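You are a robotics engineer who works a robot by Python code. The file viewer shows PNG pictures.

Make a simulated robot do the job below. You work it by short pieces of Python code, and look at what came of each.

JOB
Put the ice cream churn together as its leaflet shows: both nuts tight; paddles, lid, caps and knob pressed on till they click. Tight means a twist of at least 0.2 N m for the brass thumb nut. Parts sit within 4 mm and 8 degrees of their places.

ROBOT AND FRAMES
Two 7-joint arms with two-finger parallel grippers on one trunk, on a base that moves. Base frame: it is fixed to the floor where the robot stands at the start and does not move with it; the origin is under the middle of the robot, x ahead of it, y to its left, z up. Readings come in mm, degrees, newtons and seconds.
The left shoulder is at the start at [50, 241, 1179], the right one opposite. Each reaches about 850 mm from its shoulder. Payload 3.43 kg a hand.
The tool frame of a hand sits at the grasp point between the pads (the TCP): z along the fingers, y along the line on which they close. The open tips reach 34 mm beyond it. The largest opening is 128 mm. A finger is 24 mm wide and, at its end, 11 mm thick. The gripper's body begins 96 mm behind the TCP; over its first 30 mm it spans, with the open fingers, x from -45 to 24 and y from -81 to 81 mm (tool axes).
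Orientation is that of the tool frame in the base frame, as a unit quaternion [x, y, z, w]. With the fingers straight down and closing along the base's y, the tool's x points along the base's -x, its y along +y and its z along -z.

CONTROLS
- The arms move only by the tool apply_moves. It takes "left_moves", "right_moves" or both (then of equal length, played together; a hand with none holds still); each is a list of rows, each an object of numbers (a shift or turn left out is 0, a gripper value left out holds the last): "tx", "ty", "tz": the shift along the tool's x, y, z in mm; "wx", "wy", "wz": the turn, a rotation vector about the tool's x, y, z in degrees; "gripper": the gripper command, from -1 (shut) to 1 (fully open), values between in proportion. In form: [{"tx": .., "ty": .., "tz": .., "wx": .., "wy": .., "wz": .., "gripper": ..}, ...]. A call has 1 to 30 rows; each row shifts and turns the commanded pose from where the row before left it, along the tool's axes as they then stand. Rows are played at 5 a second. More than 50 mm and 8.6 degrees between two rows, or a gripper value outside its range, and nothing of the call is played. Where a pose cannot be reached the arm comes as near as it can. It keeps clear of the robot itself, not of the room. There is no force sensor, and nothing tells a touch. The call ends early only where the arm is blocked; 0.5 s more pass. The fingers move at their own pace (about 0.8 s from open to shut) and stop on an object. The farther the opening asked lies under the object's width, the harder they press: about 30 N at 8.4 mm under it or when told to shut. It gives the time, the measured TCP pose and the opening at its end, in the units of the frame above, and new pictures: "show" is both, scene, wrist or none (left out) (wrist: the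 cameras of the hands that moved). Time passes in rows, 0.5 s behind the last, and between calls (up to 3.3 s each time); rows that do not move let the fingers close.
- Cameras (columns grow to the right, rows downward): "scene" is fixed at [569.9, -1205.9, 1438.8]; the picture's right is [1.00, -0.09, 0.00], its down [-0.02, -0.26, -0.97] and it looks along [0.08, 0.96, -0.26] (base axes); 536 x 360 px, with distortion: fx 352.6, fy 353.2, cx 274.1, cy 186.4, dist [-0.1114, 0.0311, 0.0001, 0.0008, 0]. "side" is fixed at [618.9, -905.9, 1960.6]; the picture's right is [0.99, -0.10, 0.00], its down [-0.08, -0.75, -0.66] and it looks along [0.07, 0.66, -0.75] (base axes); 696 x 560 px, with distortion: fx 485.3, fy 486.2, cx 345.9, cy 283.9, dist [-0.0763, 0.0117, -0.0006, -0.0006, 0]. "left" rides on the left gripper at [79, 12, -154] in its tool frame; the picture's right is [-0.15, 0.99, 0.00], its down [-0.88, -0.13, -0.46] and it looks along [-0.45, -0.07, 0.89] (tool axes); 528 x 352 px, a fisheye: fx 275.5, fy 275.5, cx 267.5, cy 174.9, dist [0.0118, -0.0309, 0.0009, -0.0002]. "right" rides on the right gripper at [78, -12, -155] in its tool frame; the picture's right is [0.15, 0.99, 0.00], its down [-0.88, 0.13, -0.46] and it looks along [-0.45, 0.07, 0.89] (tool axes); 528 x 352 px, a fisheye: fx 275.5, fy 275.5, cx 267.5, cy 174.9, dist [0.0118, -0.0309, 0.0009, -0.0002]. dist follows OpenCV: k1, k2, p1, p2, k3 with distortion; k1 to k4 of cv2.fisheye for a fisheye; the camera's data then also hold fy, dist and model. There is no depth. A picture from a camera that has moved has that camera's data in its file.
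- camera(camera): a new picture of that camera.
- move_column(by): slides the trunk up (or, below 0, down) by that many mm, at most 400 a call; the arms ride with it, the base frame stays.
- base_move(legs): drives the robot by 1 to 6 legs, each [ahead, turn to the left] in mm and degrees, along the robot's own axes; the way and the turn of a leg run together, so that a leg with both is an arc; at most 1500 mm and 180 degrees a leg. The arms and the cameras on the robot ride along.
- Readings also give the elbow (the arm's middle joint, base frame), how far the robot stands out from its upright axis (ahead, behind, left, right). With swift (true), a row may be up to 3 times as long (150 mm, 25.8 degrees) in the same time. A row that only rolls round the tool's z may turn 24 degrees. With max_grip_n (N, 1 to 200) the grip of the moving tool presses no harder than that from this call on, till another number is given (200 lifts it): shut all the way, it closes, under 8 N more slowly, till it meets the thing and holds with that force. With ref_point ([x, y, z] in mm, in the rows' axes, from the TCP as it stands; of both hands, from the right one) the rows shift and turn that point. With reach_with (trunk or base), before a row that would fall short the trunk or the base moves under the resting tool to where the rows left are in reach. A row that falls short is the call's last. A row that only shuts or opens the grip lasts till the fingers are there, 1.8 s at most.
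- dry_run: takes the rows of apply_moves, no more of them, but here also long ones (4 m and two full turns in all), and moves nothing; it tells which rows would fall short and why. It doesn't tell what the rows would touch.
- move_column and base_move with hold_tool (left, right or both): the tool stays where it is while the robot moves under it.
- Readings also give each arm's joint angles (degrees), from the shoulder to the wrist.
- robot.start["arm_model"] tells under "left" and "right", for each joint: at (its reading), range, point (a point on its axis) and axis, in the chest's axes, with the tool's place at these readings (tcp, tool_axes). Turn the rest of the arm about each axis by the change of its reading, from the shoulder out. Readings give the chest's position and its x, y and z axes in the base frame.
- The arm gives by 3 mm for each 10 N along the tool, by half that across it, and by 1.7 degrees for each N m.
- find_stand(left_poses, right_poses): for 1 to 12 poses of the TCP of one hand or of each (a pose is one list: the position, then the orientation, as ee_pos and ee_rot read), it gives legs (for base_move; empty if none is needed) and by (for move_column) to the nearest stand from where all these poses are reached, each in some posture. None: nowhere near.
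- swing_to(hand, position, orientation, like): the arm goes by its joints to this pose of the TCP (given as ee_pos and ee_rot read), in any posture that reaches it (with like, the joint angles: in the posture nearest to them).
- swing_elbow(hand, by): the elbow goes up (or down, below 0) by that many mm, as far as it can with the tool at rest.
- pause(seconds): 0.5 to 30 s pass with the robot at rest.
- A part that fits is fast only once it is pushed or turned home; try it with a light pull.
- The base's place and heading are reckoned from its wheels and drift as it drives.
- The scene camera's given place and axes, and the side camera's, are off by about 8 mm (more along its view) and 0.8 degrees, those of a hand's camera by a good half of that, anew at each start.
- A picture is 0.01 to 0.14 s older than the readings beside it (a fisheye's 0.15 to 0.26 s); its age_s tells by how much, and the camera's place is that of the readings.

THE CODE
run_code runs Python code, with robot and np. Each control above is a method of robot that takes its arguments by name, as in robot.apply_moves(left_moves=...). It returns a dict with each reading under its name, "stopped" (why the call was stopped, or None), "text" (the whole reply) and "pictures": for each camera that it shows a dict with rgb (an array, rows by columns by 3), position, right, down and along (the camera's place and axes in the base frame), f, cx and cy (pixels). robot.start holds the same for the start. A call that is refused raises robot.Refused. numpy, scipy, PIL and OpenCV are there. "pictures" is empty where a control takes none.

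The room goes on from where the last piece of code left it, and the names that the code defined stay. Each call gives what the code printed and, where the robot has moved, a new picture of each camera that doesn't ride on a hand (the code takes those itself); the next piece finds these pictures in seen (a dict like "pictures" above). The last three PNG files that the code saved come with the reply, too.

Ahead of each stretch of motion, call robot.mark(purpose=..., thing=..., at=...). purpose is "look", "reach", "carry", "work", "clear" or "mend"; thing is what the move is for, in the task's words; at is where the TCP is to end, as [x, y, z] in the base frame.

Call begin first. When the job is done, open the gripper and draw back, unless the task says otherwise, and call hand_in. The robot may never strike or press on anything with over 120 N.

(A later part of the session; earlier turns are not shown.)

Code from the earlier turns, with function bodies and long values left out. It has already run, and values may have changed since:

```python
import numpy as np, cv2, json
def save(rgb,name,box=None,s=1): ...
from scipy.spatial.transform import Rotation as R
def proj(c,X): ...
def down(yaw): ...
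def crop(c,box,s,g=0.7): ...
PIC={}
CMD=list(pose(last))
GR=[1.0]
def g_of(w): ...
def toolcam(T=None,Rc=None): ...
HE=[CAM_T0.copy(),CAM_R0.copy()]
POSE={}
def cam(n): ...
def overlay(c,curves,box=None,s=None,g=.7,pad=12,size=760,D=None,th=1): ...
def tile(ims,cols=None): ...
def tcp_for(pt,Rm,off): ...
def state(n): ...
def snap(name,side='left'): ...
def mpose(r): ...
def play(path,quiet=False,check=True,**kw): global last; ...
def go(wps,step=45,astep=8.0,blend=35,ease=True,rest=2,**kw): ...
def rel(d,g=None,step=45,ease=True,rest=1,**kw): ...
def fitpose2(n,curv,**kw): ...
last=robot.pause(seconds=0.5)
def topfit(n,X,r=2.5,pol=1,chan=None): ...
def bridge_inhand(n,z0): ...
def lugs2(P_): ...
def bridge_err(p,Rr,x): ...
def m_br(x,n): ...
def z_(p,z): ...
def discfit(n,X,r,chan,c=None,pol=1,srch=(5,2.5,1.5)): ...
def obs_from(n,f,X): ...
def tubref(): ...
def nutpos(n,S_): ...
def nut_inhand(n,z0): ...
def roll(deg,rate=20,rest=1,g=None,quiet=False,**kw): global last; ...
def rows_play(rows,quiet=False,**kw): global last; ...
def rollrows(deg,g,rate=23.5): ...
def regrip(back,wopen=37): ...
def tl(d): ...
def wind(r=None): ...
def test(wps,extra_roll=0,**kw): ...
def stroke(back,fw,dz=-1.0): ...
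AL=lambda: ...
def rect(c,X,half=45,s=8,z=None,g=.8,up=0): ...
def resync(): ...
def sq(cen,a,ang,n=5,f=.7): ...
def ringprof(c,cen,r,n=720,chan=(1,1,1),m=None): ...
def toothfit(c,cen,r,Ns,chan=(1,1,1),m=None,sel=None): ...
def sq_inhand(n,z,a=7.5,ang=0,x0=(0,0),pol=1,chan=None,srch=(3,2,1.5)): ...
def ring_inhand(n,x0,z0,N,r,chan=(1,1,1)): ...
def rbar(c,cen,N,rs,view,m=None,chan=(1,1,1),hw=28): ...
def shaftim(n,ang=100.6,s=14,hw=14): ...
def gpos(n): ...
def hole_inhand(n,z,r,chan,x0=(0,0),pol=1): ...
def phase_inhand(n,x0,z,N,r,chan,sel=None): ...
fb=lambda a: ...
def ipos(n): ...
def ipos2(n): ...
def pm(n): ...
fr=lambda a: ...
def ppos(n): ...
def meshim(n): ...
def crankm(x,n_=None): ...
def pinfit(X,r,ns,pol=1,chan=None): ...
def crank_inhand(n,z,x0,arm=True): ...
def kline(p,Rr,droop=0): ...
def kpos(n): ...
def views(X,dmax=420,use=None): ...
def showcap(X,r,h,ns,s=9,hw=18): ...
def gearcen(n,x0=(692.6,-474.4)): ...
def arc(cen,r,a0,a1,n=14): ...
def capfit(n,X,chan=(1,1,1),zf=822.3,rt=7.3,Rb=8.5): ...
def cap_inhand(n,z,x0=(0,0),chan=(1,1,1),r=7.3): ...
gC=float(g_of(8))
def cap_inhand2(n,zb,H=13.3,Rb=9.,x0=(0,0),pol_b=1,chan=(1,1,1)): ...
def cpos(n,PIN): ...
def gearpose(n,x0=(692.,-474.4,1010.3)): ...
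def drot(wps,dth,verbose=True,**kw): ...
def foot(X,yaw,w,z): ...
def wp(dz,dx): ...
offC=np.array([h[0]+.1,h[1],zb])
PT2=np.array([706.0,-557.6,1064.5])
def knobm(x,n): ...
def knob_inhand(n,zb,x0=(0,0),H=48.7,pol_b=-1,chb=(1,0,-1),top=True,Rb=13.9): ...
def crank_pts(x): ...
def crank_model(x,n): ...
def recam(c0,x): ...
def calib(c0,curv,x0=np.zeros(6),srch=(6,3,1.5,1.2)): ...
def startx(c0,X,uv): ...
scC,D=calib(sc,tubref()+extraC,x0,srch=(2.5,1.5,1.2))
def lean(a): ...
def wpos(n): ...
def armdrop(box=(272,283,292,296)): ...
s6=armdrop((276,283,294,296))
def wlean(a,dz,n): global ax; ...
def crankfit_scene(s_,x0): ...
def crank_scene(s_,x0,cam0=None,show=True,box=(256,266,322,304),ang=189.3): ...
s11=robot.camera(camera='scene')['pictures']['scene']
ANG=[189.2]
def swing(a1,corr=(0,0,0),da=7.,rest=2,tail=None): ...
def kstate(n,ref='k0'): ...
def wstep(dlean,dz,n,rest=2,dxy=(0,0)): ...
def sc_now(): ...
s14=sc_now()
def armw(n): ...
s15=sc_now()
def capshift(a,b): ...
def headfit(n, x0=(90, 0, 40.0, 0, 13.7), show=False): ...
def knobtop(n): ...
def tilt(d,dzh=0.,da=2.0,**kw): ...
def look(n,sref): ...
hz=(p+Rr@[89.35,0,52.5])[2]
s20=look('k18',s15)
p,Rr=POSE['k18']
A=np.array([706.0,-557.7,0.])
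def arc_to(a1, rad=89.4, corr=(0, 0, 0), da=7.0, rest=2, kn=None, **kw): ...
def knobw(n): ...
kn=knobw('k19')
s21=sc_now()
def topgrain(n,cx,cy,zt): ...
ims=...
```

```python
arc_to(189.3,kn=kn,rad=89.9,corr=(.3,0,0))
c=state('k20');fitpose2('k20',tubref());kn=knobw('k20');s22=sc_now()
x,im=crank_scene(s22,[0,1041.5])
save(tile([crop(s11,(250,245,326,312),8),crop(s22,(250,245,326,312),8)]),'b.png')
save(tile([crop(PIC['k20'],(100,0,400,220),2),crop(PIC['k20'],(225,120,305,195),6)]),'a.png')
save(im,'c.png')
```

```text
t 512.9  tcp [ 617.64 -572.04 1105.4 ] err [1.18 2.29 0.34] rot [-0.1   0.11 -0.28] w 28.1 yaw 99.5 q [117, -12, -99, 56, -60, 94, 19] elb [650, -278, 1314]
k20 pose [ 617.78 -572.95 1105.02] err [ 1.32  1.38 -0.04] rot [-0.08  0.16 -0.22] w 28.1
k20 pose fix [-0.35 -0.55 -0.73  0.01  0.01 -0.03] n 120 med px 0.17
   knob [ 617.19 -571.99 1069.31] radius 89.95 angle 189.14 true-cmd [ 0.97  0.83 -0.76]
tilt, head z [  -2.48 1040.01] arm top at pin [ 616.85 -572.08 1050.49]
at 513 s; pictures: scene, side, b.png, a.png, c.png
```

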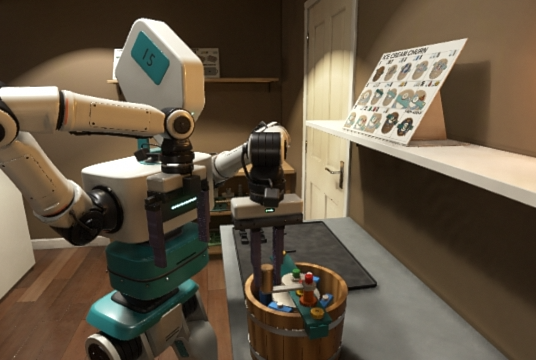

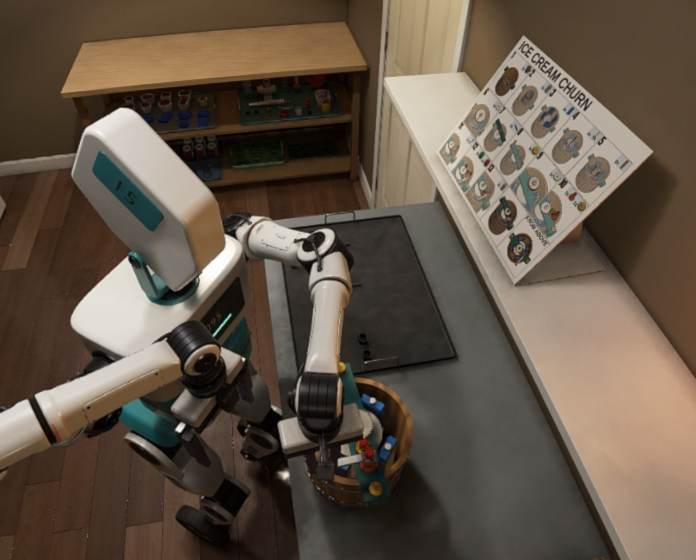

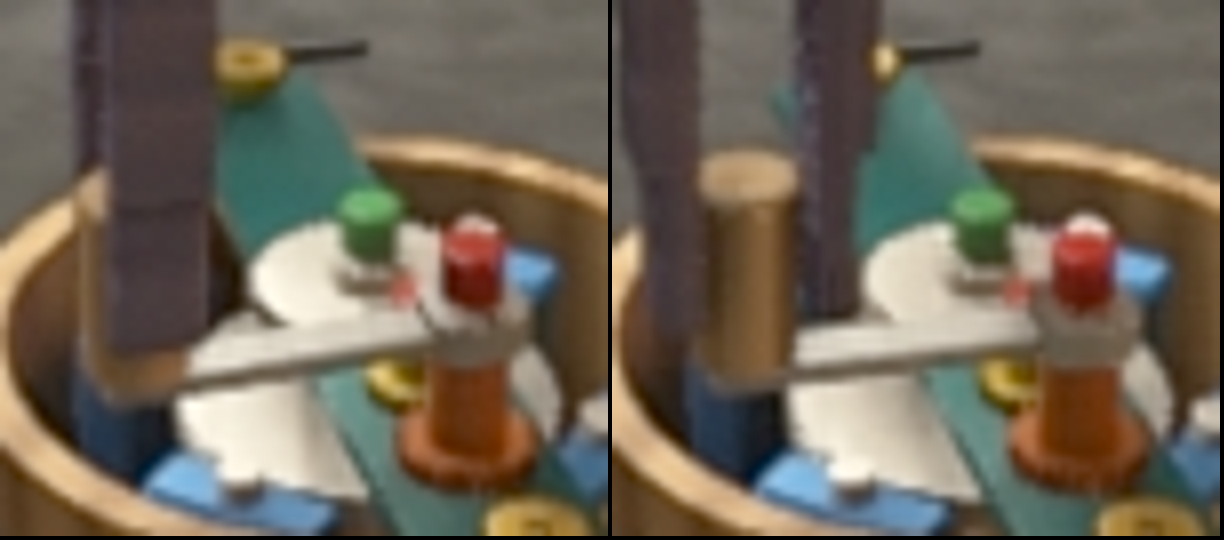

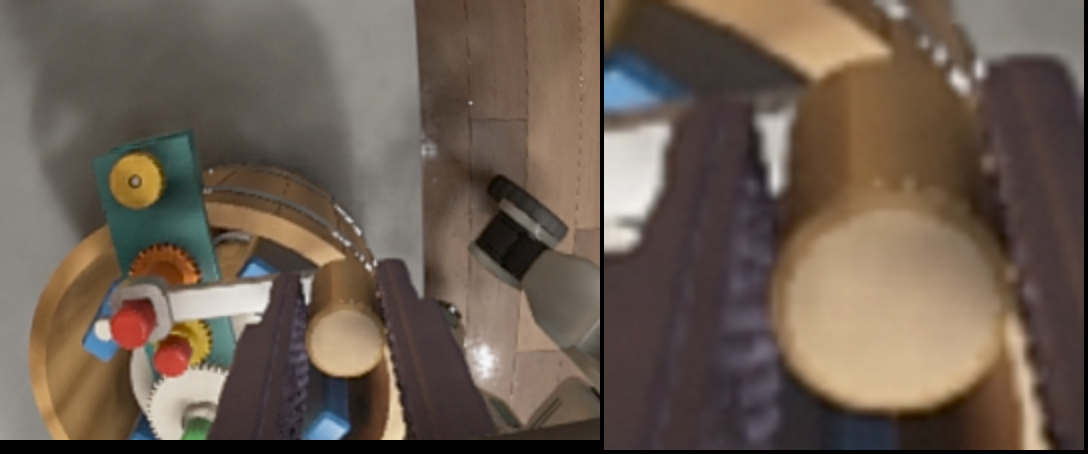

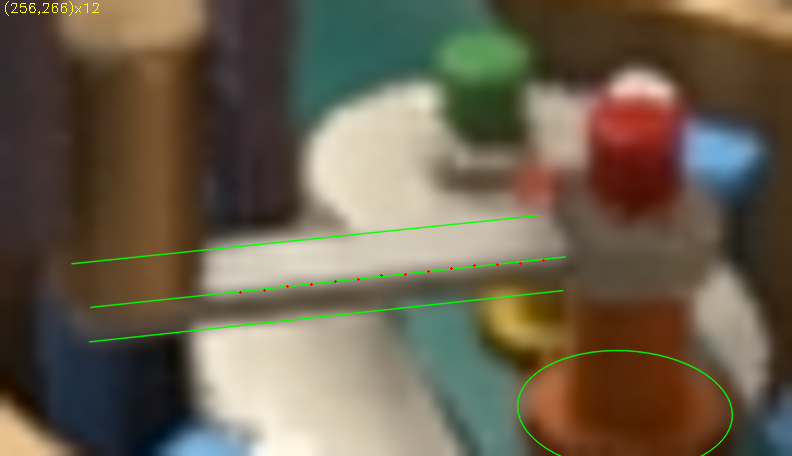

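```python
robot.mark(purpose='clear',thing='wooden knob: set the crank level and let go',at=[618,-572,1098])
go([(CMD[0]+[0,0,-6.0],CMD[1])],step=3,rest=1,quiet=True)
rows_play([dict(gripper=g_of(44))],max_grip_n=200)
s23=sc_now();x,im=crank_scene(s23,[3,1041.5])
print(offC,PT2,gC)
save(tile([crop(s22,(250,245,326,312),8),crop(s23,(250,245,326,312),8)]),'b.png')
save(im,'c.png')
```

```text
t 515.0  tcp [ 618.43 -574.04 1099.1 ] err [1.97 0.28 0.04] rot [-0.07 -0.21  0.21] w 43.4 yaw 100.0 q [116, -12, -99, 57, -60, 93, 20] elb [654, -278, 1311]
tilt, head z [   3.66 1041.79] arm top at pin [ 616.25 -572.18 1042.63]
[-0.71 -0.26 42.61] [ 706.  -557.6 1064.5] -0.875
at 515 s; pictures: scene, side, b.png, c.png
```

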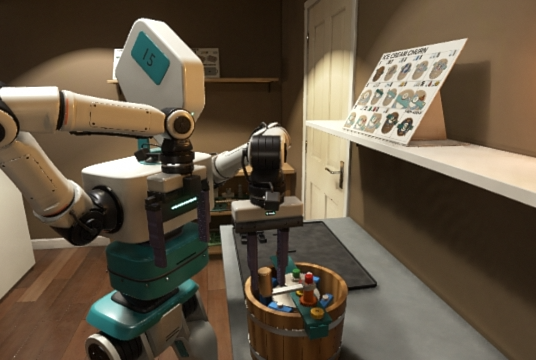

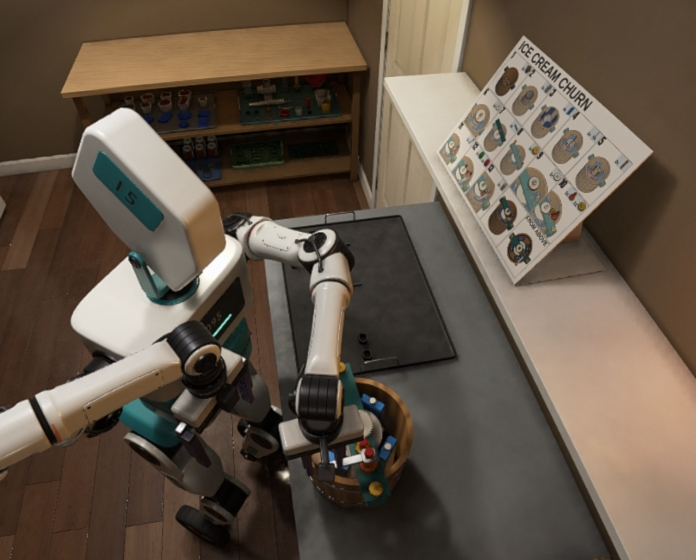

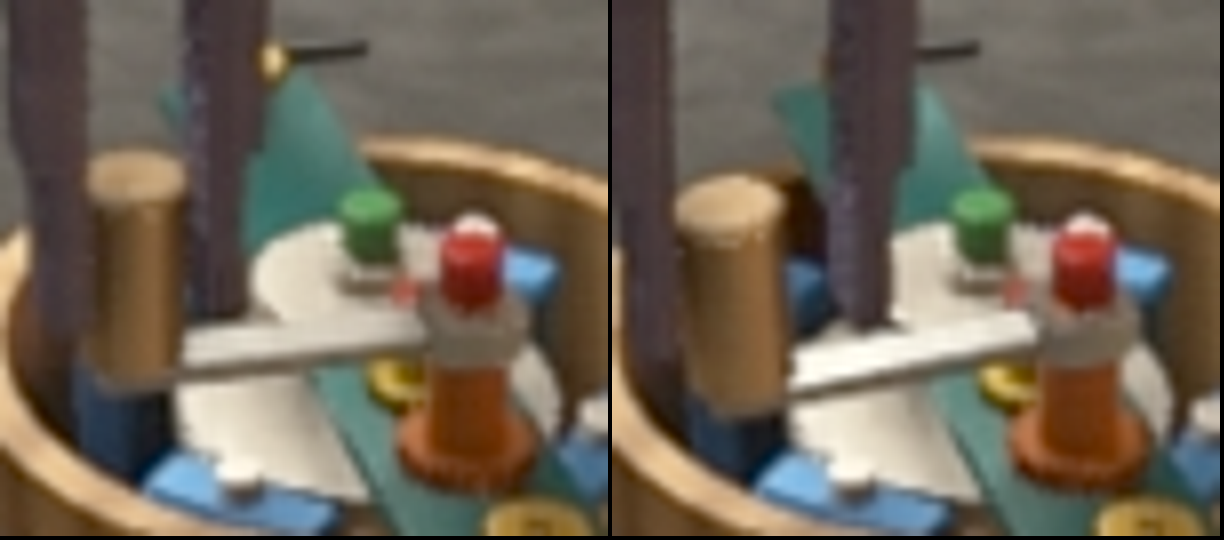

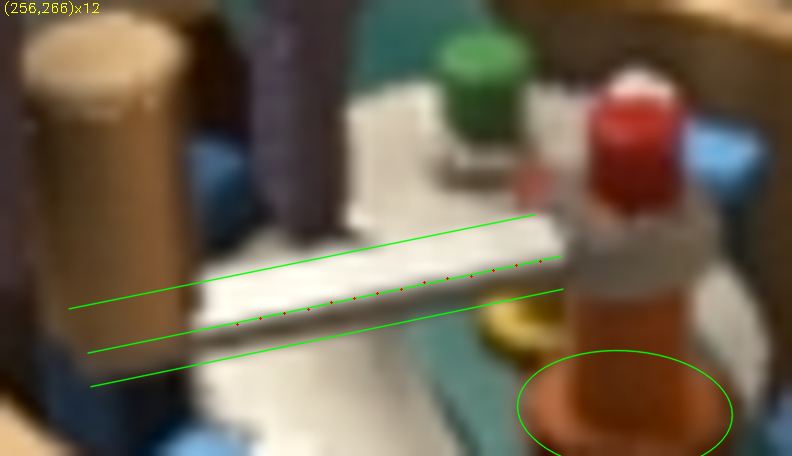

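```python
RC=down(100);p0=CMD[0].copy()
tc_=tcp_for(z_(PT2,1054.9),RC,offC)-[1.4,0.2,0]
robot.mark(purpose='mend',thing='red cap on the pinion pin, pried loose: grip it again',at=[round(v) for v in tc_])
go([(p0+[0,0,48],RC),(z_(tc_,1146),RC),(tc_+[0,0,14],RC)],step=30,blend=12)
c=state('m0');p,Rr=fitpose2('m0',tubref());print('true-cmd',p-CMD[0])
x,im=discfit('m0',(706,-557.6,1068.3),7.3,(1,-.5,-.5),pol=-1,srch=(4,2,1.2))
x2,im2=discfit('m0',(706,-557.6,1068.3),7.3,(0,1,1),pol=-1,srch=(2.5,1.5,1.2))
print(x,x2)
save(tile([crop(PIC['m0'],(130,20,400,240),2.5),im2]),'a.png')
```

```text
t 517.1  tcp [ 704.71 -558.89 1112.8 ] err [ 0.24 -0.34  1.29] rot [ 0.4   0.12 -0.07] w 43.4 yaw 99.9 q [114, -8, -100, 48, -63, 97, 7] elb [673, -262, 1310]
m0 pose [ 705.35 -559.41 1112.27] err [ 0.88 -0.86  0.76] rot [ 0.27  0.12 -0.11] w 43.4
m0 pose fix [-0.33  0.39 -0.71 -0.01 -0.01 -0.09] n 119 med px 0.14
true-cmd [ 0.55 -0.48  0.05]
[ 706.1  -558.31    6.99] [ 705.84 -557.86    8.7 ]
at 517 s; pictures: scene, side, a.png
```

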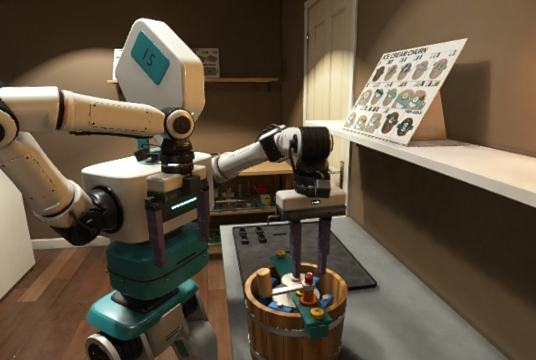

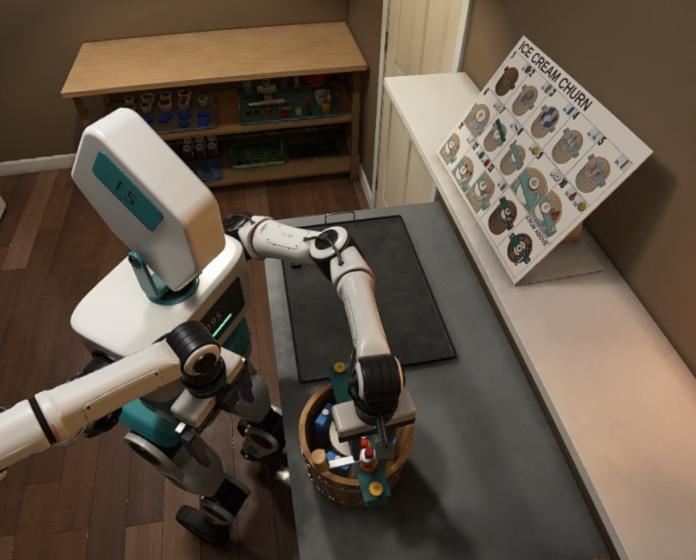

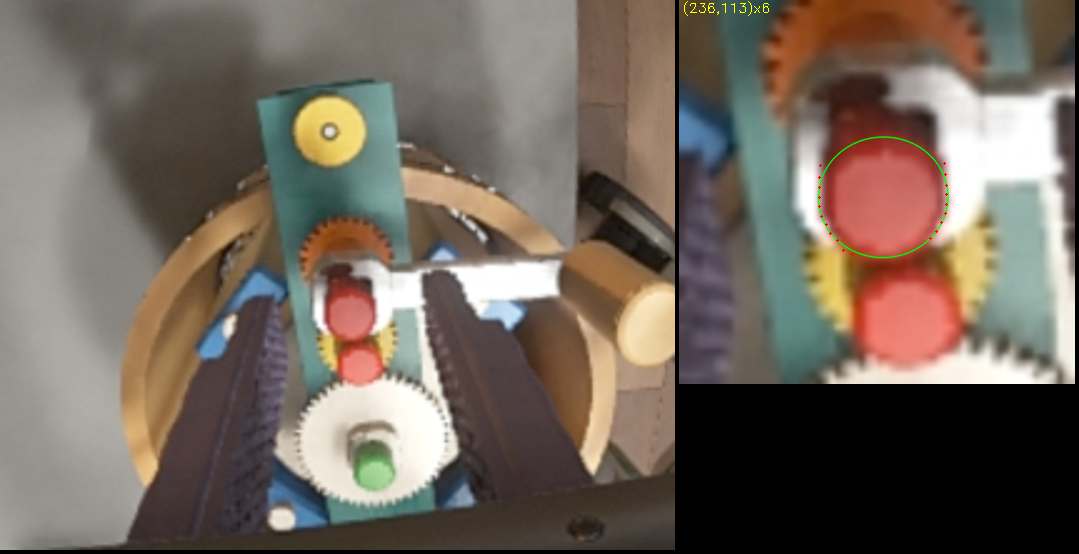

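```python
tg=tcp_for([705.9,-557.8,1054.9],RC,offC)-[.6,-.4,0]
go([(tg,RC,g_of(30))],step=8,rest=1,quiet=True)
rows_play([dict(gripper=gC)])
c=state('m1');p,Rr=fitpose2('m1',tubref());print('true',p,'true-cmd',p-CMD[0])
rel([0,0,13],step=6,rest=2)
c=state('m2');p,Rr=fitpose2('m2',tubref());print('true',p,'true-cmd',p-CMD[0])
ims=[]
for n in('m1','m2'):
    x,im=cap_inhand(n,42.6-13.7,x0=(-.7,-.2),chan=(0,1,1),r=7);print(n,x);ims.append(im)
s24=sc_now();x,im=crank_scene(s24,[3,1041.5])
save(tile([crop(PIC['m1'],(200,80,340,200),4),crop(PIC['m2'],(200,80,340,200),4)]+ims,2),'a.png')
save(im,'c.png')
```

```text
t 519.0  tcp [ 707.01 -557.9  1097.3 ] err [ 1.84  0.25 -0.21] rot [0.   0.   0.01] w 16.6 yaw 100.0 q [113, -6, -101, 51, -64, 95, 8] elb [678, -255, 1300]
m1 pose [ 707.07 -558.05 1097.36] err [ 1.9   0.09 -0.15] rot [-0.02  0.07 -0.03] w 16.6
m1 pose fix [-1.18 -0.14 -0.02 -0.01 -0.02 -0.08] n 127 med px 0.12
true [ 705.89 -558.19 1097.34] true-cmd [ 0.73 -0.05 -0.18]
t 520.3  tcp [ 707.51 -558.1  1109.  ] err [ 2.34  0.04 -1.51] rot [0.   0.   0.01] w 16.6 yaw 100.0 q [114, -7, -100, 49, -63, 96, 7] elb [676, -262, 1306]
m2 pose [ 707.84 -557.53 1110.22] err [ 2.67  0.61 -0.29] rot [ 0.01  0.06 -0.06] w 16.6
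m2 pose fix [-1.62 -0.2  -0.3  -0.01 -0.01 -0.08] n 133 med px 0.19
true [ 706.22 -557.73 1109.91] true-cmd [ 1.05  0.41 -0.6 ]
m1 [-0.9  -0.11  6.84]
m2 [-0.88 -0.09  6.85]
tilt, head z [   4.5  1042.12] arm top at pin [ 616.25 -572.18 1041.63]
at 520 s; pictures: scene, side, a.png, c.png
```

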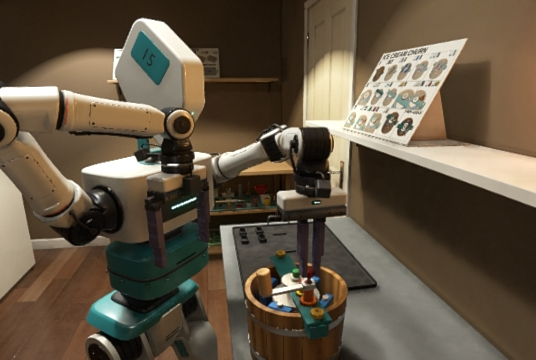

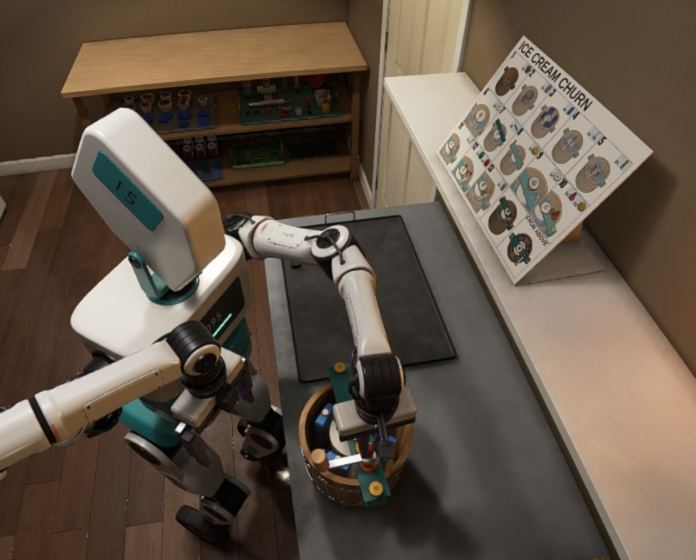

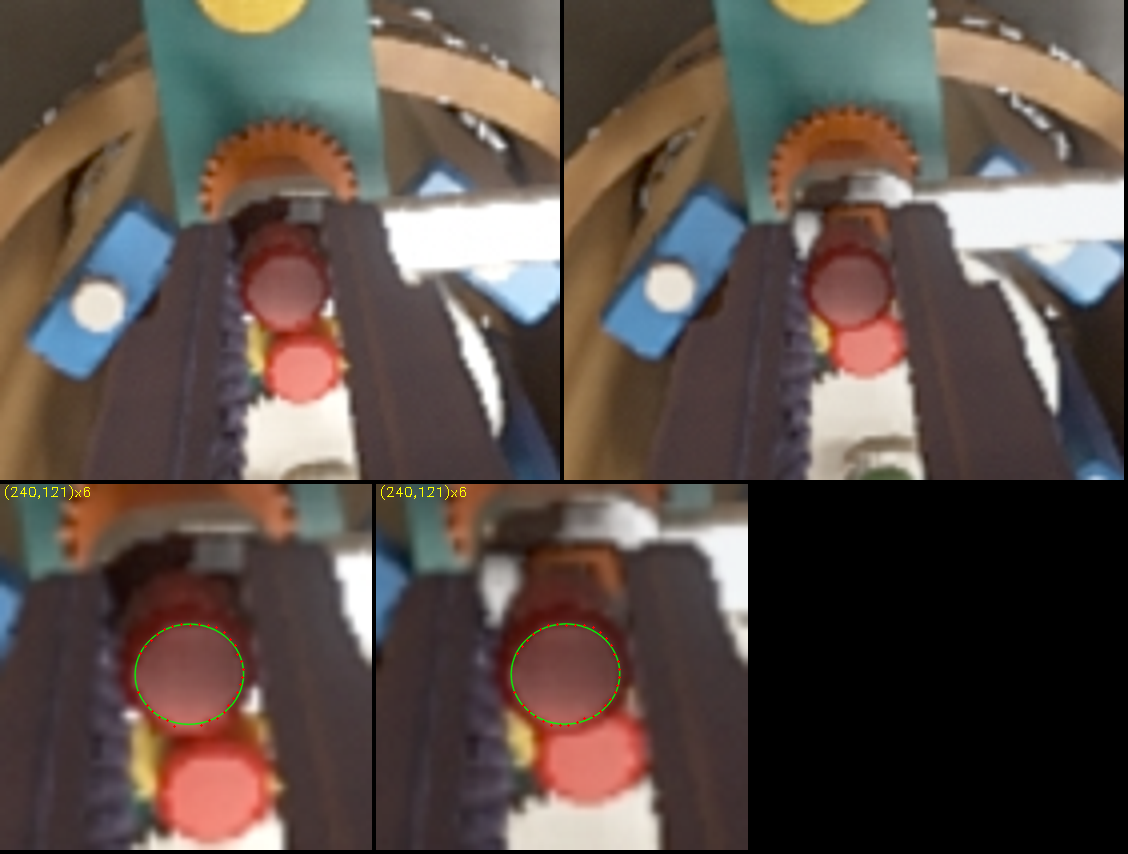

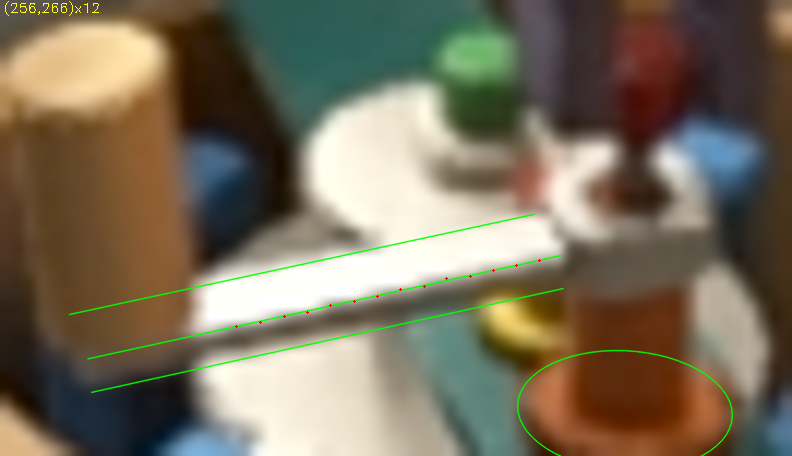

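```python
robot.mark(purpose='work',thing='red cap: press it onto the pinion pin till it clicks',at=[706,-558,1096])
def cstep(d,n,step=3):
    rel(d,step=step,rest=2,quiet=True);c=snap(n);p,Rr=fitpose2(n,tubref());x,im=cap_inhand(n,42.6-13.7,x0=(-.9,-.1),chan=(0,1,1),r=7)
    print('   true',p,'true-cmd',p-CMD[0],'force %.1f'%(((p-CMD[0])[2]+.2)/.3),'cap in hand',x,'w',c['w']);return p
p=cstep([-.2,-.2,-14.5],'m3',step=5)
if p[2]<1098.5:
    p=cstep([0,0,-3],'m4');p=cstep([0,0,-3],'m5');p=cstep([0,0,-3],'m6')
s25=sc_now();x,im=crank_scene(s25,[3,1041.5]);save(im,'c.png')
```

```text
m3 pose fix [-0.45  0.34 -0.63 -0.01 -0.01 -0.04] n 127 med px 0.13
   true [ 706.01 -558.34 1097.2 ] true-cmd [1.04 0.01 1.19] force 4.6 cap in hand [-0.91 -0.12  6.82] w 16.6
m4 pose fix [-0.26 -0.12 -0.91 -0.01 -0.02 -0.08] n 124 med px 0.12
   true [ 706.01 -558.19 1096.93] true-cmd [1.04 0.16 3.91] force 13.7 cap in hand [-0.96 -0.12  6.83] w 16.6
m5 pose fix [ 0.09 -0.08 -0.3  -0.01 -0.04 -0.2 ] n 128 med px 0.11
   true [ 705.85 -557.81 1096.03] true-cmd [0.88 0.54 6.02] force 20.7 cap in hand [-0.91 -0.13  6.84] w 16.6
m6 pose fix [ 0.04 -0.44 -0.08 -0.01 -0.02 -0.17] n 129 med px 0.13
   true [ 705.59 -557.84 1095.95] true-cmd [0.62 0.51 8.94] force 30.5 cap in hand [-0.89 -0.11  6.81] w 16.6
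tilt, head z [   0.51 1041.12] arm top at pin [ 616.43 -572.15 1046.92]
at 525 s; pictures: scene, side, c.png
```

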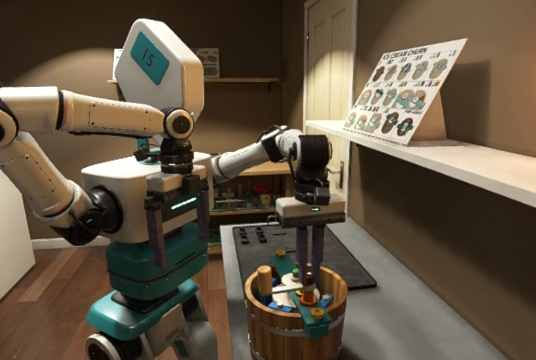

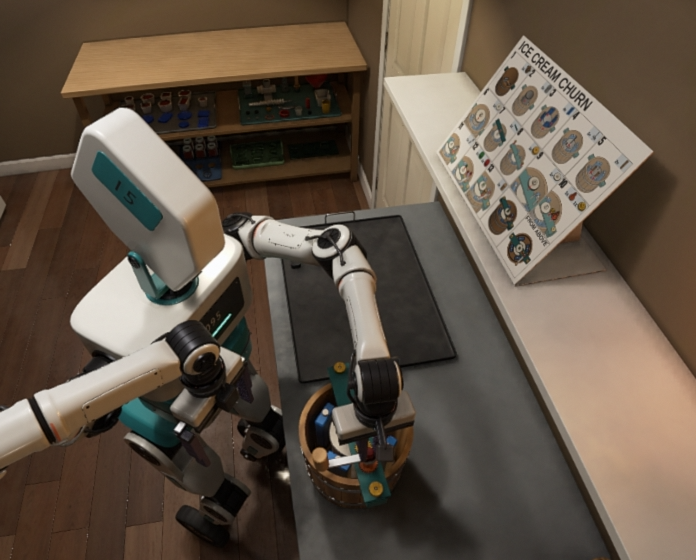

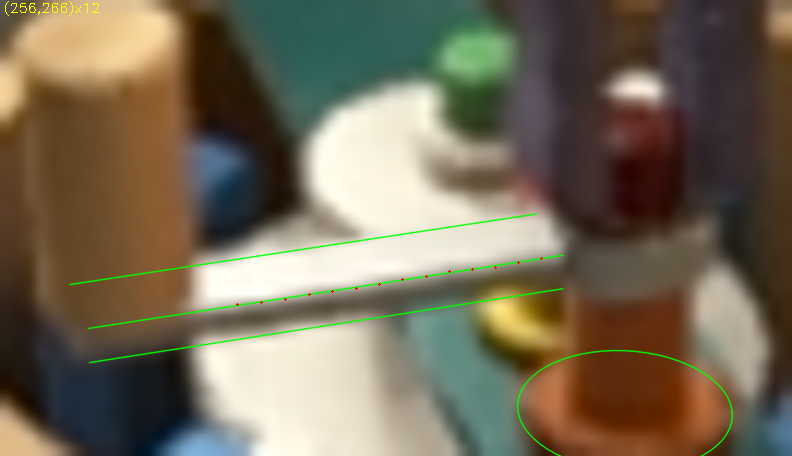

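```python
robot.mark(purpose='work',thing='red cap: light pull to check the click',at=[706,-558,1097])
p=cstep([0,0,10.3],'m7',step=5)
s26=sc_now();x,im=crank_scene(s26,[1,1041.5]);save(im,'c.png')
```

```text
m7 pose fix [-0.99 -0.24 -0.7  -0.02 -0.01 -0.05] n 129 med px 0.17
   true [ 705.87 -558.   1098.27] true-cmd [0.9  0.34 0.96] force 3.9 cap in hand [-0.95 -0.16  6.79] w 16.6
tilt, head z [   4.52 1042.01] arm top at pin [ 616.25 -572.18 1041.5 ]
at 526 s; pictures: scene, side, c.png
```

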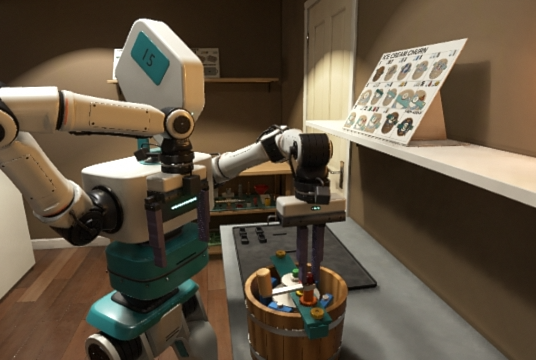

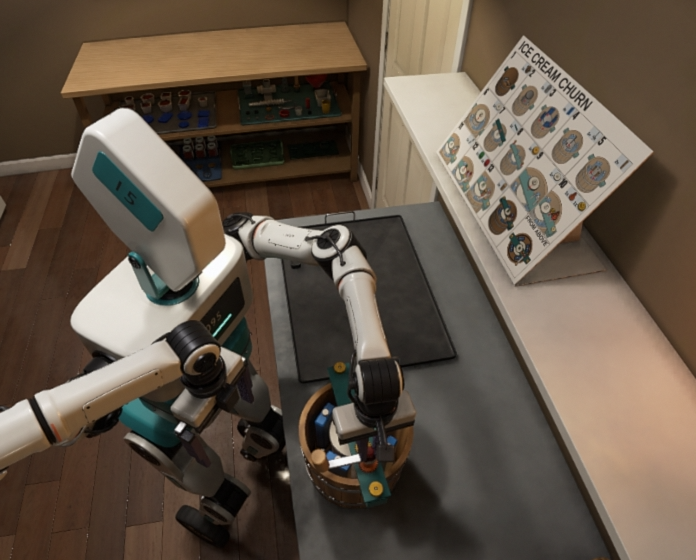

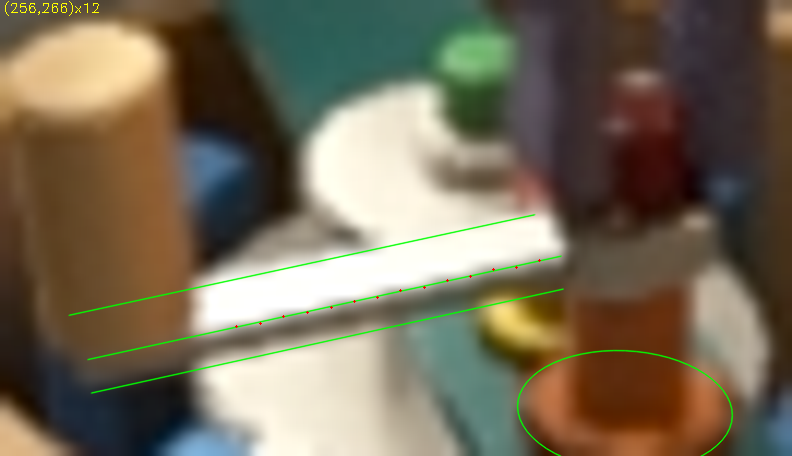

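```python
print('reading err',mpose(last)[0]-CMD[0])
robot.mark(purpose='mend',thing='red cap: lift it clear and press it home again',at=[706,-558,1096])
def cstep(d,n,step=3,scene=True):
    rel(d,step=step,rest=2,quiet=True);c=snap(n);p,Rr=fitpose2(n,tubref());x,im=cap_inhand(n,42.6-13.7,x0=(-.9,-.1),chan=(0,1,1),r=7)
    print('   true',p,'true-cmd',p-CMD[0],'reading err',mpose(last)[0]-CMD[0],'force %.1f'%(((p-CMD[0])[2]+.2)/.3),'rot',np.degrees(R.from_matrix(Rr@CMD[1].T).as_rotvec()),'cap in hand',x)
    if scene: SCN[n]=sc_now();crank_scene(SCN[n],[2.5,1041.5])
    return p
SCN={}
rel([0,0,11.5],step=6,rest=0,quiet=True)
p=cstep([0,0,-13.3],'m8',step=5)
if p[2]<1098.5:
    p=cstep([0,0,-2.5],'m9');p=cstep([0,0,-3],'m10');p=cstep([0,0,-3],'m11')
```

```text
reading err [2.54 0.74 2.39]
m8 pose fix [-0.13 -0.76 -0.02 -0.01 -0.02 -0.07] n 125 med px 0.13
   true [ 706.06 -558.34 1097.18] true-cmd [1.09 0.   1.67] reading err [1.04 0.75 0.79] force 6.2 rot [-0.07 -0.01 -0.11] cap in hand [-0.94 -0.14  6.78]
tilt, head z [   4.16 1042.06] arm top at pin [ 616.24 -572.18 1042.12]
m9 pose fix [-0.33 -0.5   0.69 -0.01 -0.02 -0.08] n 127 med px 0.18
   true [ 705.8  -558.12 1097.02] true-cmd [0.83 0.23 4.01] reading err [0.85 0.85 3.09] force 14.0 rot [-0.24 -0.18 -0.04] cap in hand [-0.92 -0.1   6.76]
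tilt, head z [   3.91 1041.93] arm top at pin [ 616.25 -572.18 1042.38]
m10 pose fix [-0.77  0.36  0.05 -0.01 -0.03 -0.15] n 131 med px 0.14
   true [ 705.63 -557.74 1095.98] true-cmd [0.66 0.6  5.97] reading err [1.55 0.95 5.39] force 20.6 rot [-0.39  0.07 -0.12] cap in hand [-0.92 -0.15  6.77]
tilt, head z [   0.55 1041.11] arm top at pin [ 616.42 -572.15 1046.84]
m11 pose fix [-0.9  -0.45 -0.4  -0.01 -0.01 -0.05] n 127 med px 0.15
   true [ 705.47 -557.93 1095.82] true-cmd [0.5  0.42 8.81] reading err [1.45 0.95 8.29] force 30.0 rot [-0.41 -0.16 -0.1 ] cap in hand [-0.9  -0.12  6.75]
tilt, head z [   0.68 1041.2 ] arm top at pin [ 616.41 -572.16 1046.74]
at 532 s; pictures: scene, side
```

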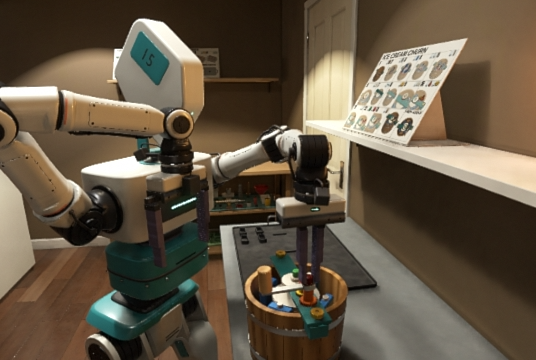

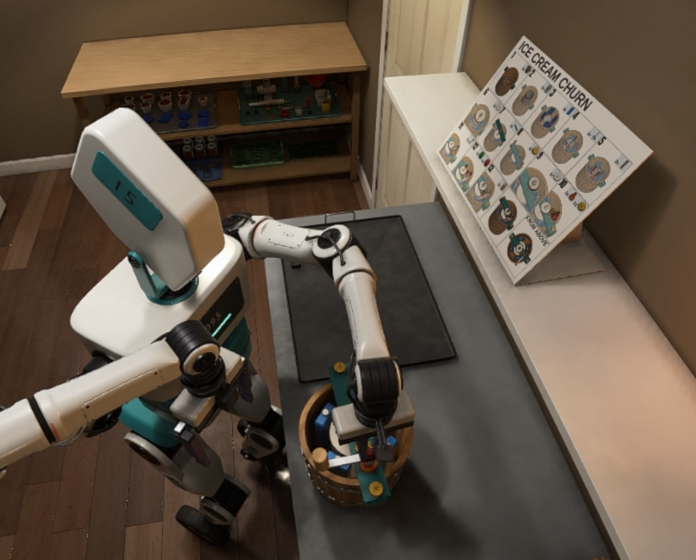

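```python
robot.mark(purpose='work',thing='red cap: light pull to check the click',at=[706,-558,1100])
p=cstep([0,0,6.3],'m12',step=2.5)
up=tl([0,0,1.2])
rows_play([dict(),dict()]+[up]*5+[dict()],max_grip_n=2)
n='m13';c=snap(n);p,Rr=fitpose2(n,tubref());x,im=cap_inhand(n,42.6-13.7,x0=(0.,-.1),chan=(0,1,1),r=7)
print('true',p,'true-cmd',p-CMD[0],'cap in hand',x,'w',c['w'])
SCN[n]=sc_now();x,im2=crank_scene(SCN[n],[2,1041.5]);save(im2,'c.png')
save(tile([crop(PIC['m11'],(220,100,320,190),5),crop(PIC['m13'],(220,100,320,190),5)]),'a.png')
```

```text
m12 pose fix [-0.1   0.47  0.25 -0.   -0.03 -0.1 ] n 131 med px 0.20
   true [ 705.79 -557.9  1095.72] true-cmd [0.82 0.45 2.41] reading err [1.75 0.85 1.99] force 8.7 rot [-0.21  0.23 -0.11] cap in hand [-0.96 -0.13  6.8 ]
tilt, head z [   0.42 1041.18] arm top at pin [ 616.44 -572.15 1047.11]
t 535.5  tcp [ 706.31 -557.5  1099.6 ] err [1.35 0.85 0.29] rot [ 0.18 -0.15 -0.16] w 17.2 yaw 99.8 q [114, -7, -102, 50, -62, 95, 8] elb [676, -262, 1302]
m13 pose fix [-0.3  -0.58 -0.85 -0.01 -0.02 -0.1 ] n 122 med px 0.13
true [ 706.24 -558.22 1098.91] true-cmd [ 1.28  0.13 -0.4 ] cap in hand [-1.41 -0.25  7.01] w 17.2
tilt, head z [   4.8  1042.23] arm top at pin [ 616.25 -572.18 1041.28]
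at 536 s; pictures: scene, side, c.png, a.png
```

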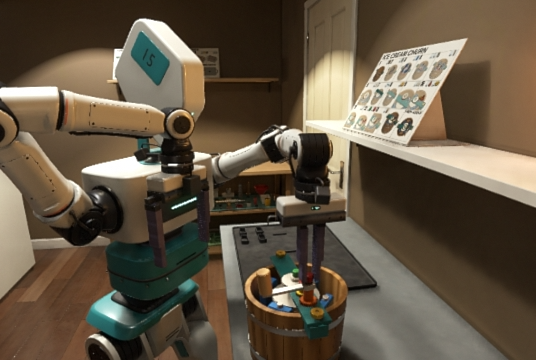

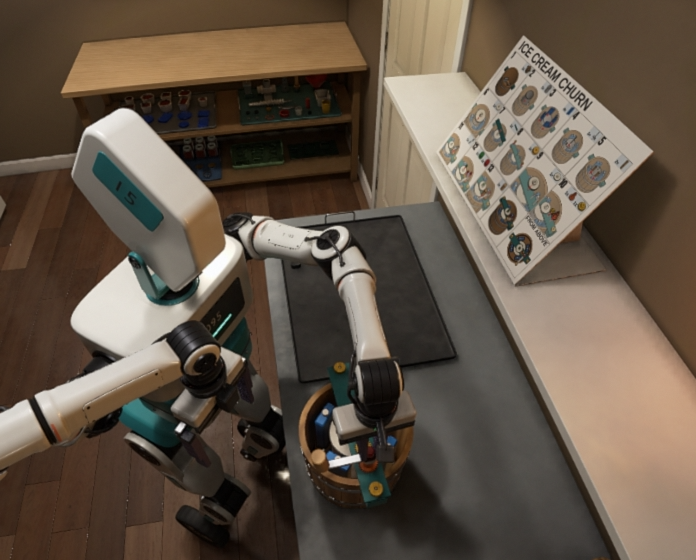

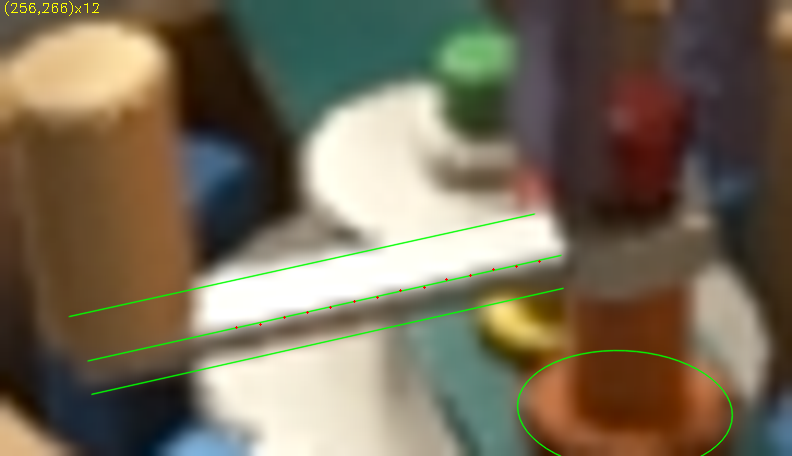

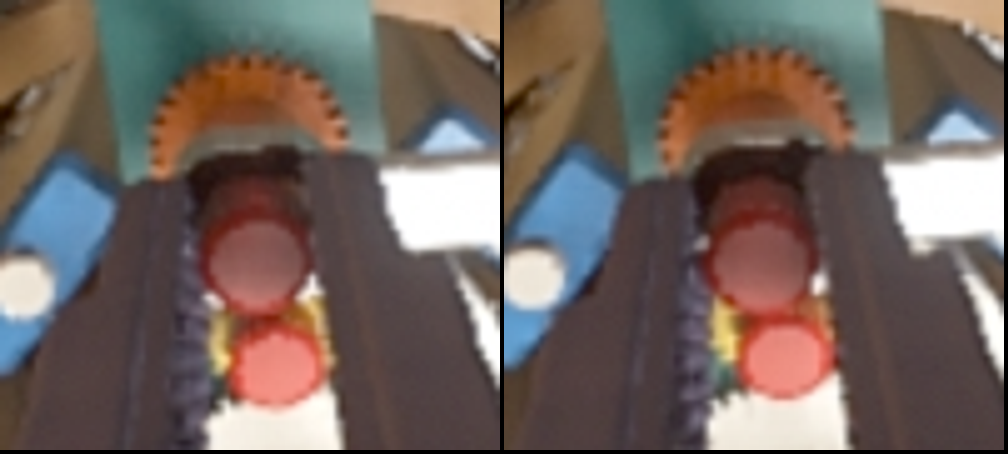

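```python
pics=[('s6',s6),('s11',s11),('s22',s22),('s23',s23),('m8',SCN['m8']),('m9',SCN['m9']),('m10',SCN['m10']),('m11',SCN['m11']),('m12',SCN['m12']),('m13',SCN['m13'])]
ims=[]
for n,s in pics:
    im=crop(s,(299,266,320,296),11,g=.6);cv2.putText(im,n,(3,14),0,.5,(255,255,0),1)
    for y in (88,110,200): cv2.line(im,(0,y),(30,y),(0,255,0),1)
    ims.append(im)
save(tile(ims,5),'a.png')
print([k for k in PIC][-110:])
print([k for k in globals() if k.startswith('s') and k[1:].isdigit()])
for n in('s1','s2','s3','s4','s5','s6','s7','s8','s9','s10','s11'):
    s=globals().get(n)
    if isinstance(s,dict) and 'rgb' in s and s['rgb'].shape[:2]==(360,536):
        print(n,end=' ');crank_scene(s,[3,1041.5])
```

```text
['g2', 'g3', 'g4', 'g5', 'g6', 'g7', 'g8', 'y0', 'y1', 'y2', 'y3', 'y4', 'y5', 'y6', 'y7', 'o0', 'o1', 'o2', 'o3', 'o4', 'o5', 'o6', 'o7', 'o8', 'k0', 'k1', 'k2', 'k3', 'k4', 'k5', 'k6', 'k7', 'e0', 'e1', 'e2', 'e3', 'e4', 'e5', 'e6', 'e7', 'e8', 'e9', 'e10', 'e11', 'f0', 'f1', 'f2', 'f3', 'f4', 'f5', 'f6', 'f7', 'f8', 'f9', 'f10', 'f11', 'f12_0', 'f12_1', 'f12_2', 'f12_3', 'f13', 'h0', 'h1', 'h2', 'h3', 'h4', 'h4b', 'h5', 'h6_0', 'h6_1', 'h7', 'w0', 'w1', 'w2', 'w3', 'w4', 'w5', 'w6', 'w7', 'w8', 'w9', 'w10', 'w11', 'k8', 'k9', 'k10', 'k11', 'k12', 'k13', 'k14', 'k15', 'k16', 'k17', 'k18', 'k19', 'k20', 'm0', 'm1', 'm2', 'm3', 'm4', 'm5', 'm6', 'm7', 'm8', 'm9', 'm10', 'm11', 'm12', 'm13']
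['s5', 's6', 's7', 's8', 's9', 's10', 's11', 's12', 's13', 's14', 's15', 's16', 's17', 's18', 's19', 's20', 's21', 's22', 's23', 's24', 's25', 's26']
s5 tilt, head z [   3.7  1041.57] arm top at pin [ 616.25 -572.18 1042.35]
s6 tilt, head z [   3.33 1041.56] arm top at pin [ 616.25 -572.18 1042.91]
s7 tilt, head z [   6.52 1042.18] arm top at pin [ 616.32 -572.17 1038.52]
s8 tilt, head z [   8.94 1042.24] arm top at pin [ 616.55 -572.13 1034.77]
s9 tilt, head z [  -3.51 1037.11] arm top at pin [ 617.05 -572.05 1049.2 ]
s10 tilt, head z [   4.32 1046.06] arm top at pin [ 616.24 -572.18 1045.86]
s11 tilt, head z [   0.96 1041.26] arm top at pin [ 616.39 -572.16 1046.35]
at 536 s; pictures: a.png
```

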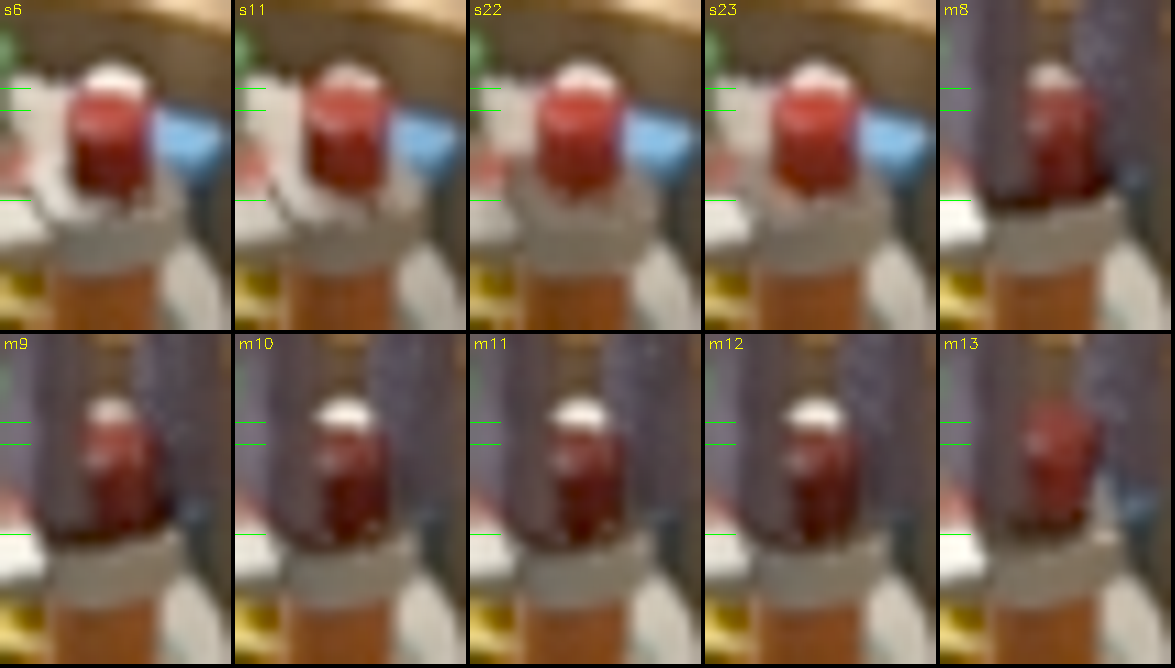

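```python
# cap top height from the hand camera: intersect the ray through the top disc's centre with the pin's axis
def captop(n,z0=1068.3,pin=(706.1,-557.6)):
    c=cam(n);x,im=discfit(n,(pin[0],pin[1],z0),6.85,(0,1,1),pol=-1,srch=(1.6,1.2,1.0))
    o=c['position'];d=np.array([x[0],x[1],z0])-o;t=((np.array(pin)-o[:2])@d[:2])/(d[:2]@d[:2]);P=o+t*d
    print(n,'tcp z %.2f'%POSE[n][0][2],'cap top z %.2f'%P[2],'miss %.2f'%np.hypot(*(P[:2]-pin)),'r %.2f'%x[2],'top in tool z %.2f'%(POSE[n][0][2]-P[2]));return im
ims=[]
for n in('h3','h4','h4b','h5','h6_0','h6_1','h7','m0','m1','m3','m4','m5','m6','m8','m9','m10','m11','m12'):
    if n in POSE:
        try: im=captop(n,1068.3 if n not in('h3',) else 1075);ims.append(cv2.resize(im,(240,240)))
        except Exception as e: print(n,e)
save(tile(ims,6),'a.png')
# head's top and bottom front edges in the scene picture with the cap lifted
c=dict(scC,rgb=s24['rgb']);f=crank_pts([705.3,-557.6,1042.12,189.3,4.5])
cur=[f([[-8,13.7,z],[8,13.7,z]]) for z in(0,11.8)]+[f([[-13.7,8,11.8],[-13.7,-8,11.8]]),f([[-8,-13.7,11.8],[8,-13.7,11.8]])]
o1=overlay(c,cur,box=(296,266,322,296),s=18,g=.7)
oo=[o1]
for n in('m8','m11'):
    c=dict(scC,rgb=SCN[n]['rgb']);p,Rr=POSE[n];f=crank_pts([705.3,-557.6,*((1042.06,189.3,4.16) if n=='m8' else (1041.2,189.3,.68))])
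    cur=[f([[-8,13.7,z],[8,13.7,z]]) for z in(0,11.8)]+[p+np.array([[12,s*8.5,39],[12,s*19.5,39],[12,s*19.5,25]])@Rr.T for s in(1,-1)]
    oo.append(overlay(c,cur,box=(296,266,322,296),s=18,g=.55))
save(tile(oo),'b.png')
```

```text
h3 tcp z 1116.53 cap top z 1076.41 miss 0.40 r 7.29 top in tool z 40.12
h4 tcp z 1110.59 cap top z 1070.78 miss 1.29 r 7.13 top in tool z 39.82
h4b tcp z 1110.25 cap top z 1066.01 miss 0.69 r 6.62 top in tool z 44.24
h5 tcp z 1102.26 cap top z 1066.95 miss 1.23 r 6.87 top in tool z 35.31
h6_0 tcp z 1097.65 cap top z 1068.30 miss 0.00 r 6.85 top in tool z 29.35
h6_1 tcp z 1096.84 cap top z 1068.30 miss 0.00 r 6.85 top in tool z 28.54
h7 tcp z 1096.74 cap top z 1066.10 miss 0.80 r 6.85 top in tool z 30.64
m0 tcp z 1111.56 cap top z 1068.30 miss 0.00 r 6.85 top in tool z 43.26
m1 tcp z 1097.34 cap top z 1068.30 miss 0.00 r 6.85 top in tool z 29.04
m3 tcp z 1097.20 cap top z 1065.90 miss 2.23 r 7.31 top in tool z 31.30
m4 tcp z 1096.93 cap top z 1062.09 miss 0.33 r 6.83 top in tool z 34.84
m5 tcp z 1096.03 cap top z 1074.10 miss 0.42 r 7.14 top in tool z 21.94
m6 tcp z 1095.95 cap top z 1070.87 miss 0.83 r 6.85 top in tool z 25.08
m8 tcp z 1097.18 cap top z 1068.30 miss 0.00 r 6.85 top in tool z 28.88
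m9 tcp z 1097.02 cap top z 1073.10 miss 0.35 r 6.88 top in tool z 23.91
m10 tcp z 1095.98 cap top z 1068.30 miss 0.00 r 6.85 top in tool z 27.68
m11 tcp z 1095.82 cap top z 1070.34 miss 0.54 r 7.47 top in tool z 25.48
m12 tcp z 1095.72 cap top z 1071.16 miss 0.42 r 7.34 top in tool z 24.56
at 536 s; pictures: a.png, b.png
```

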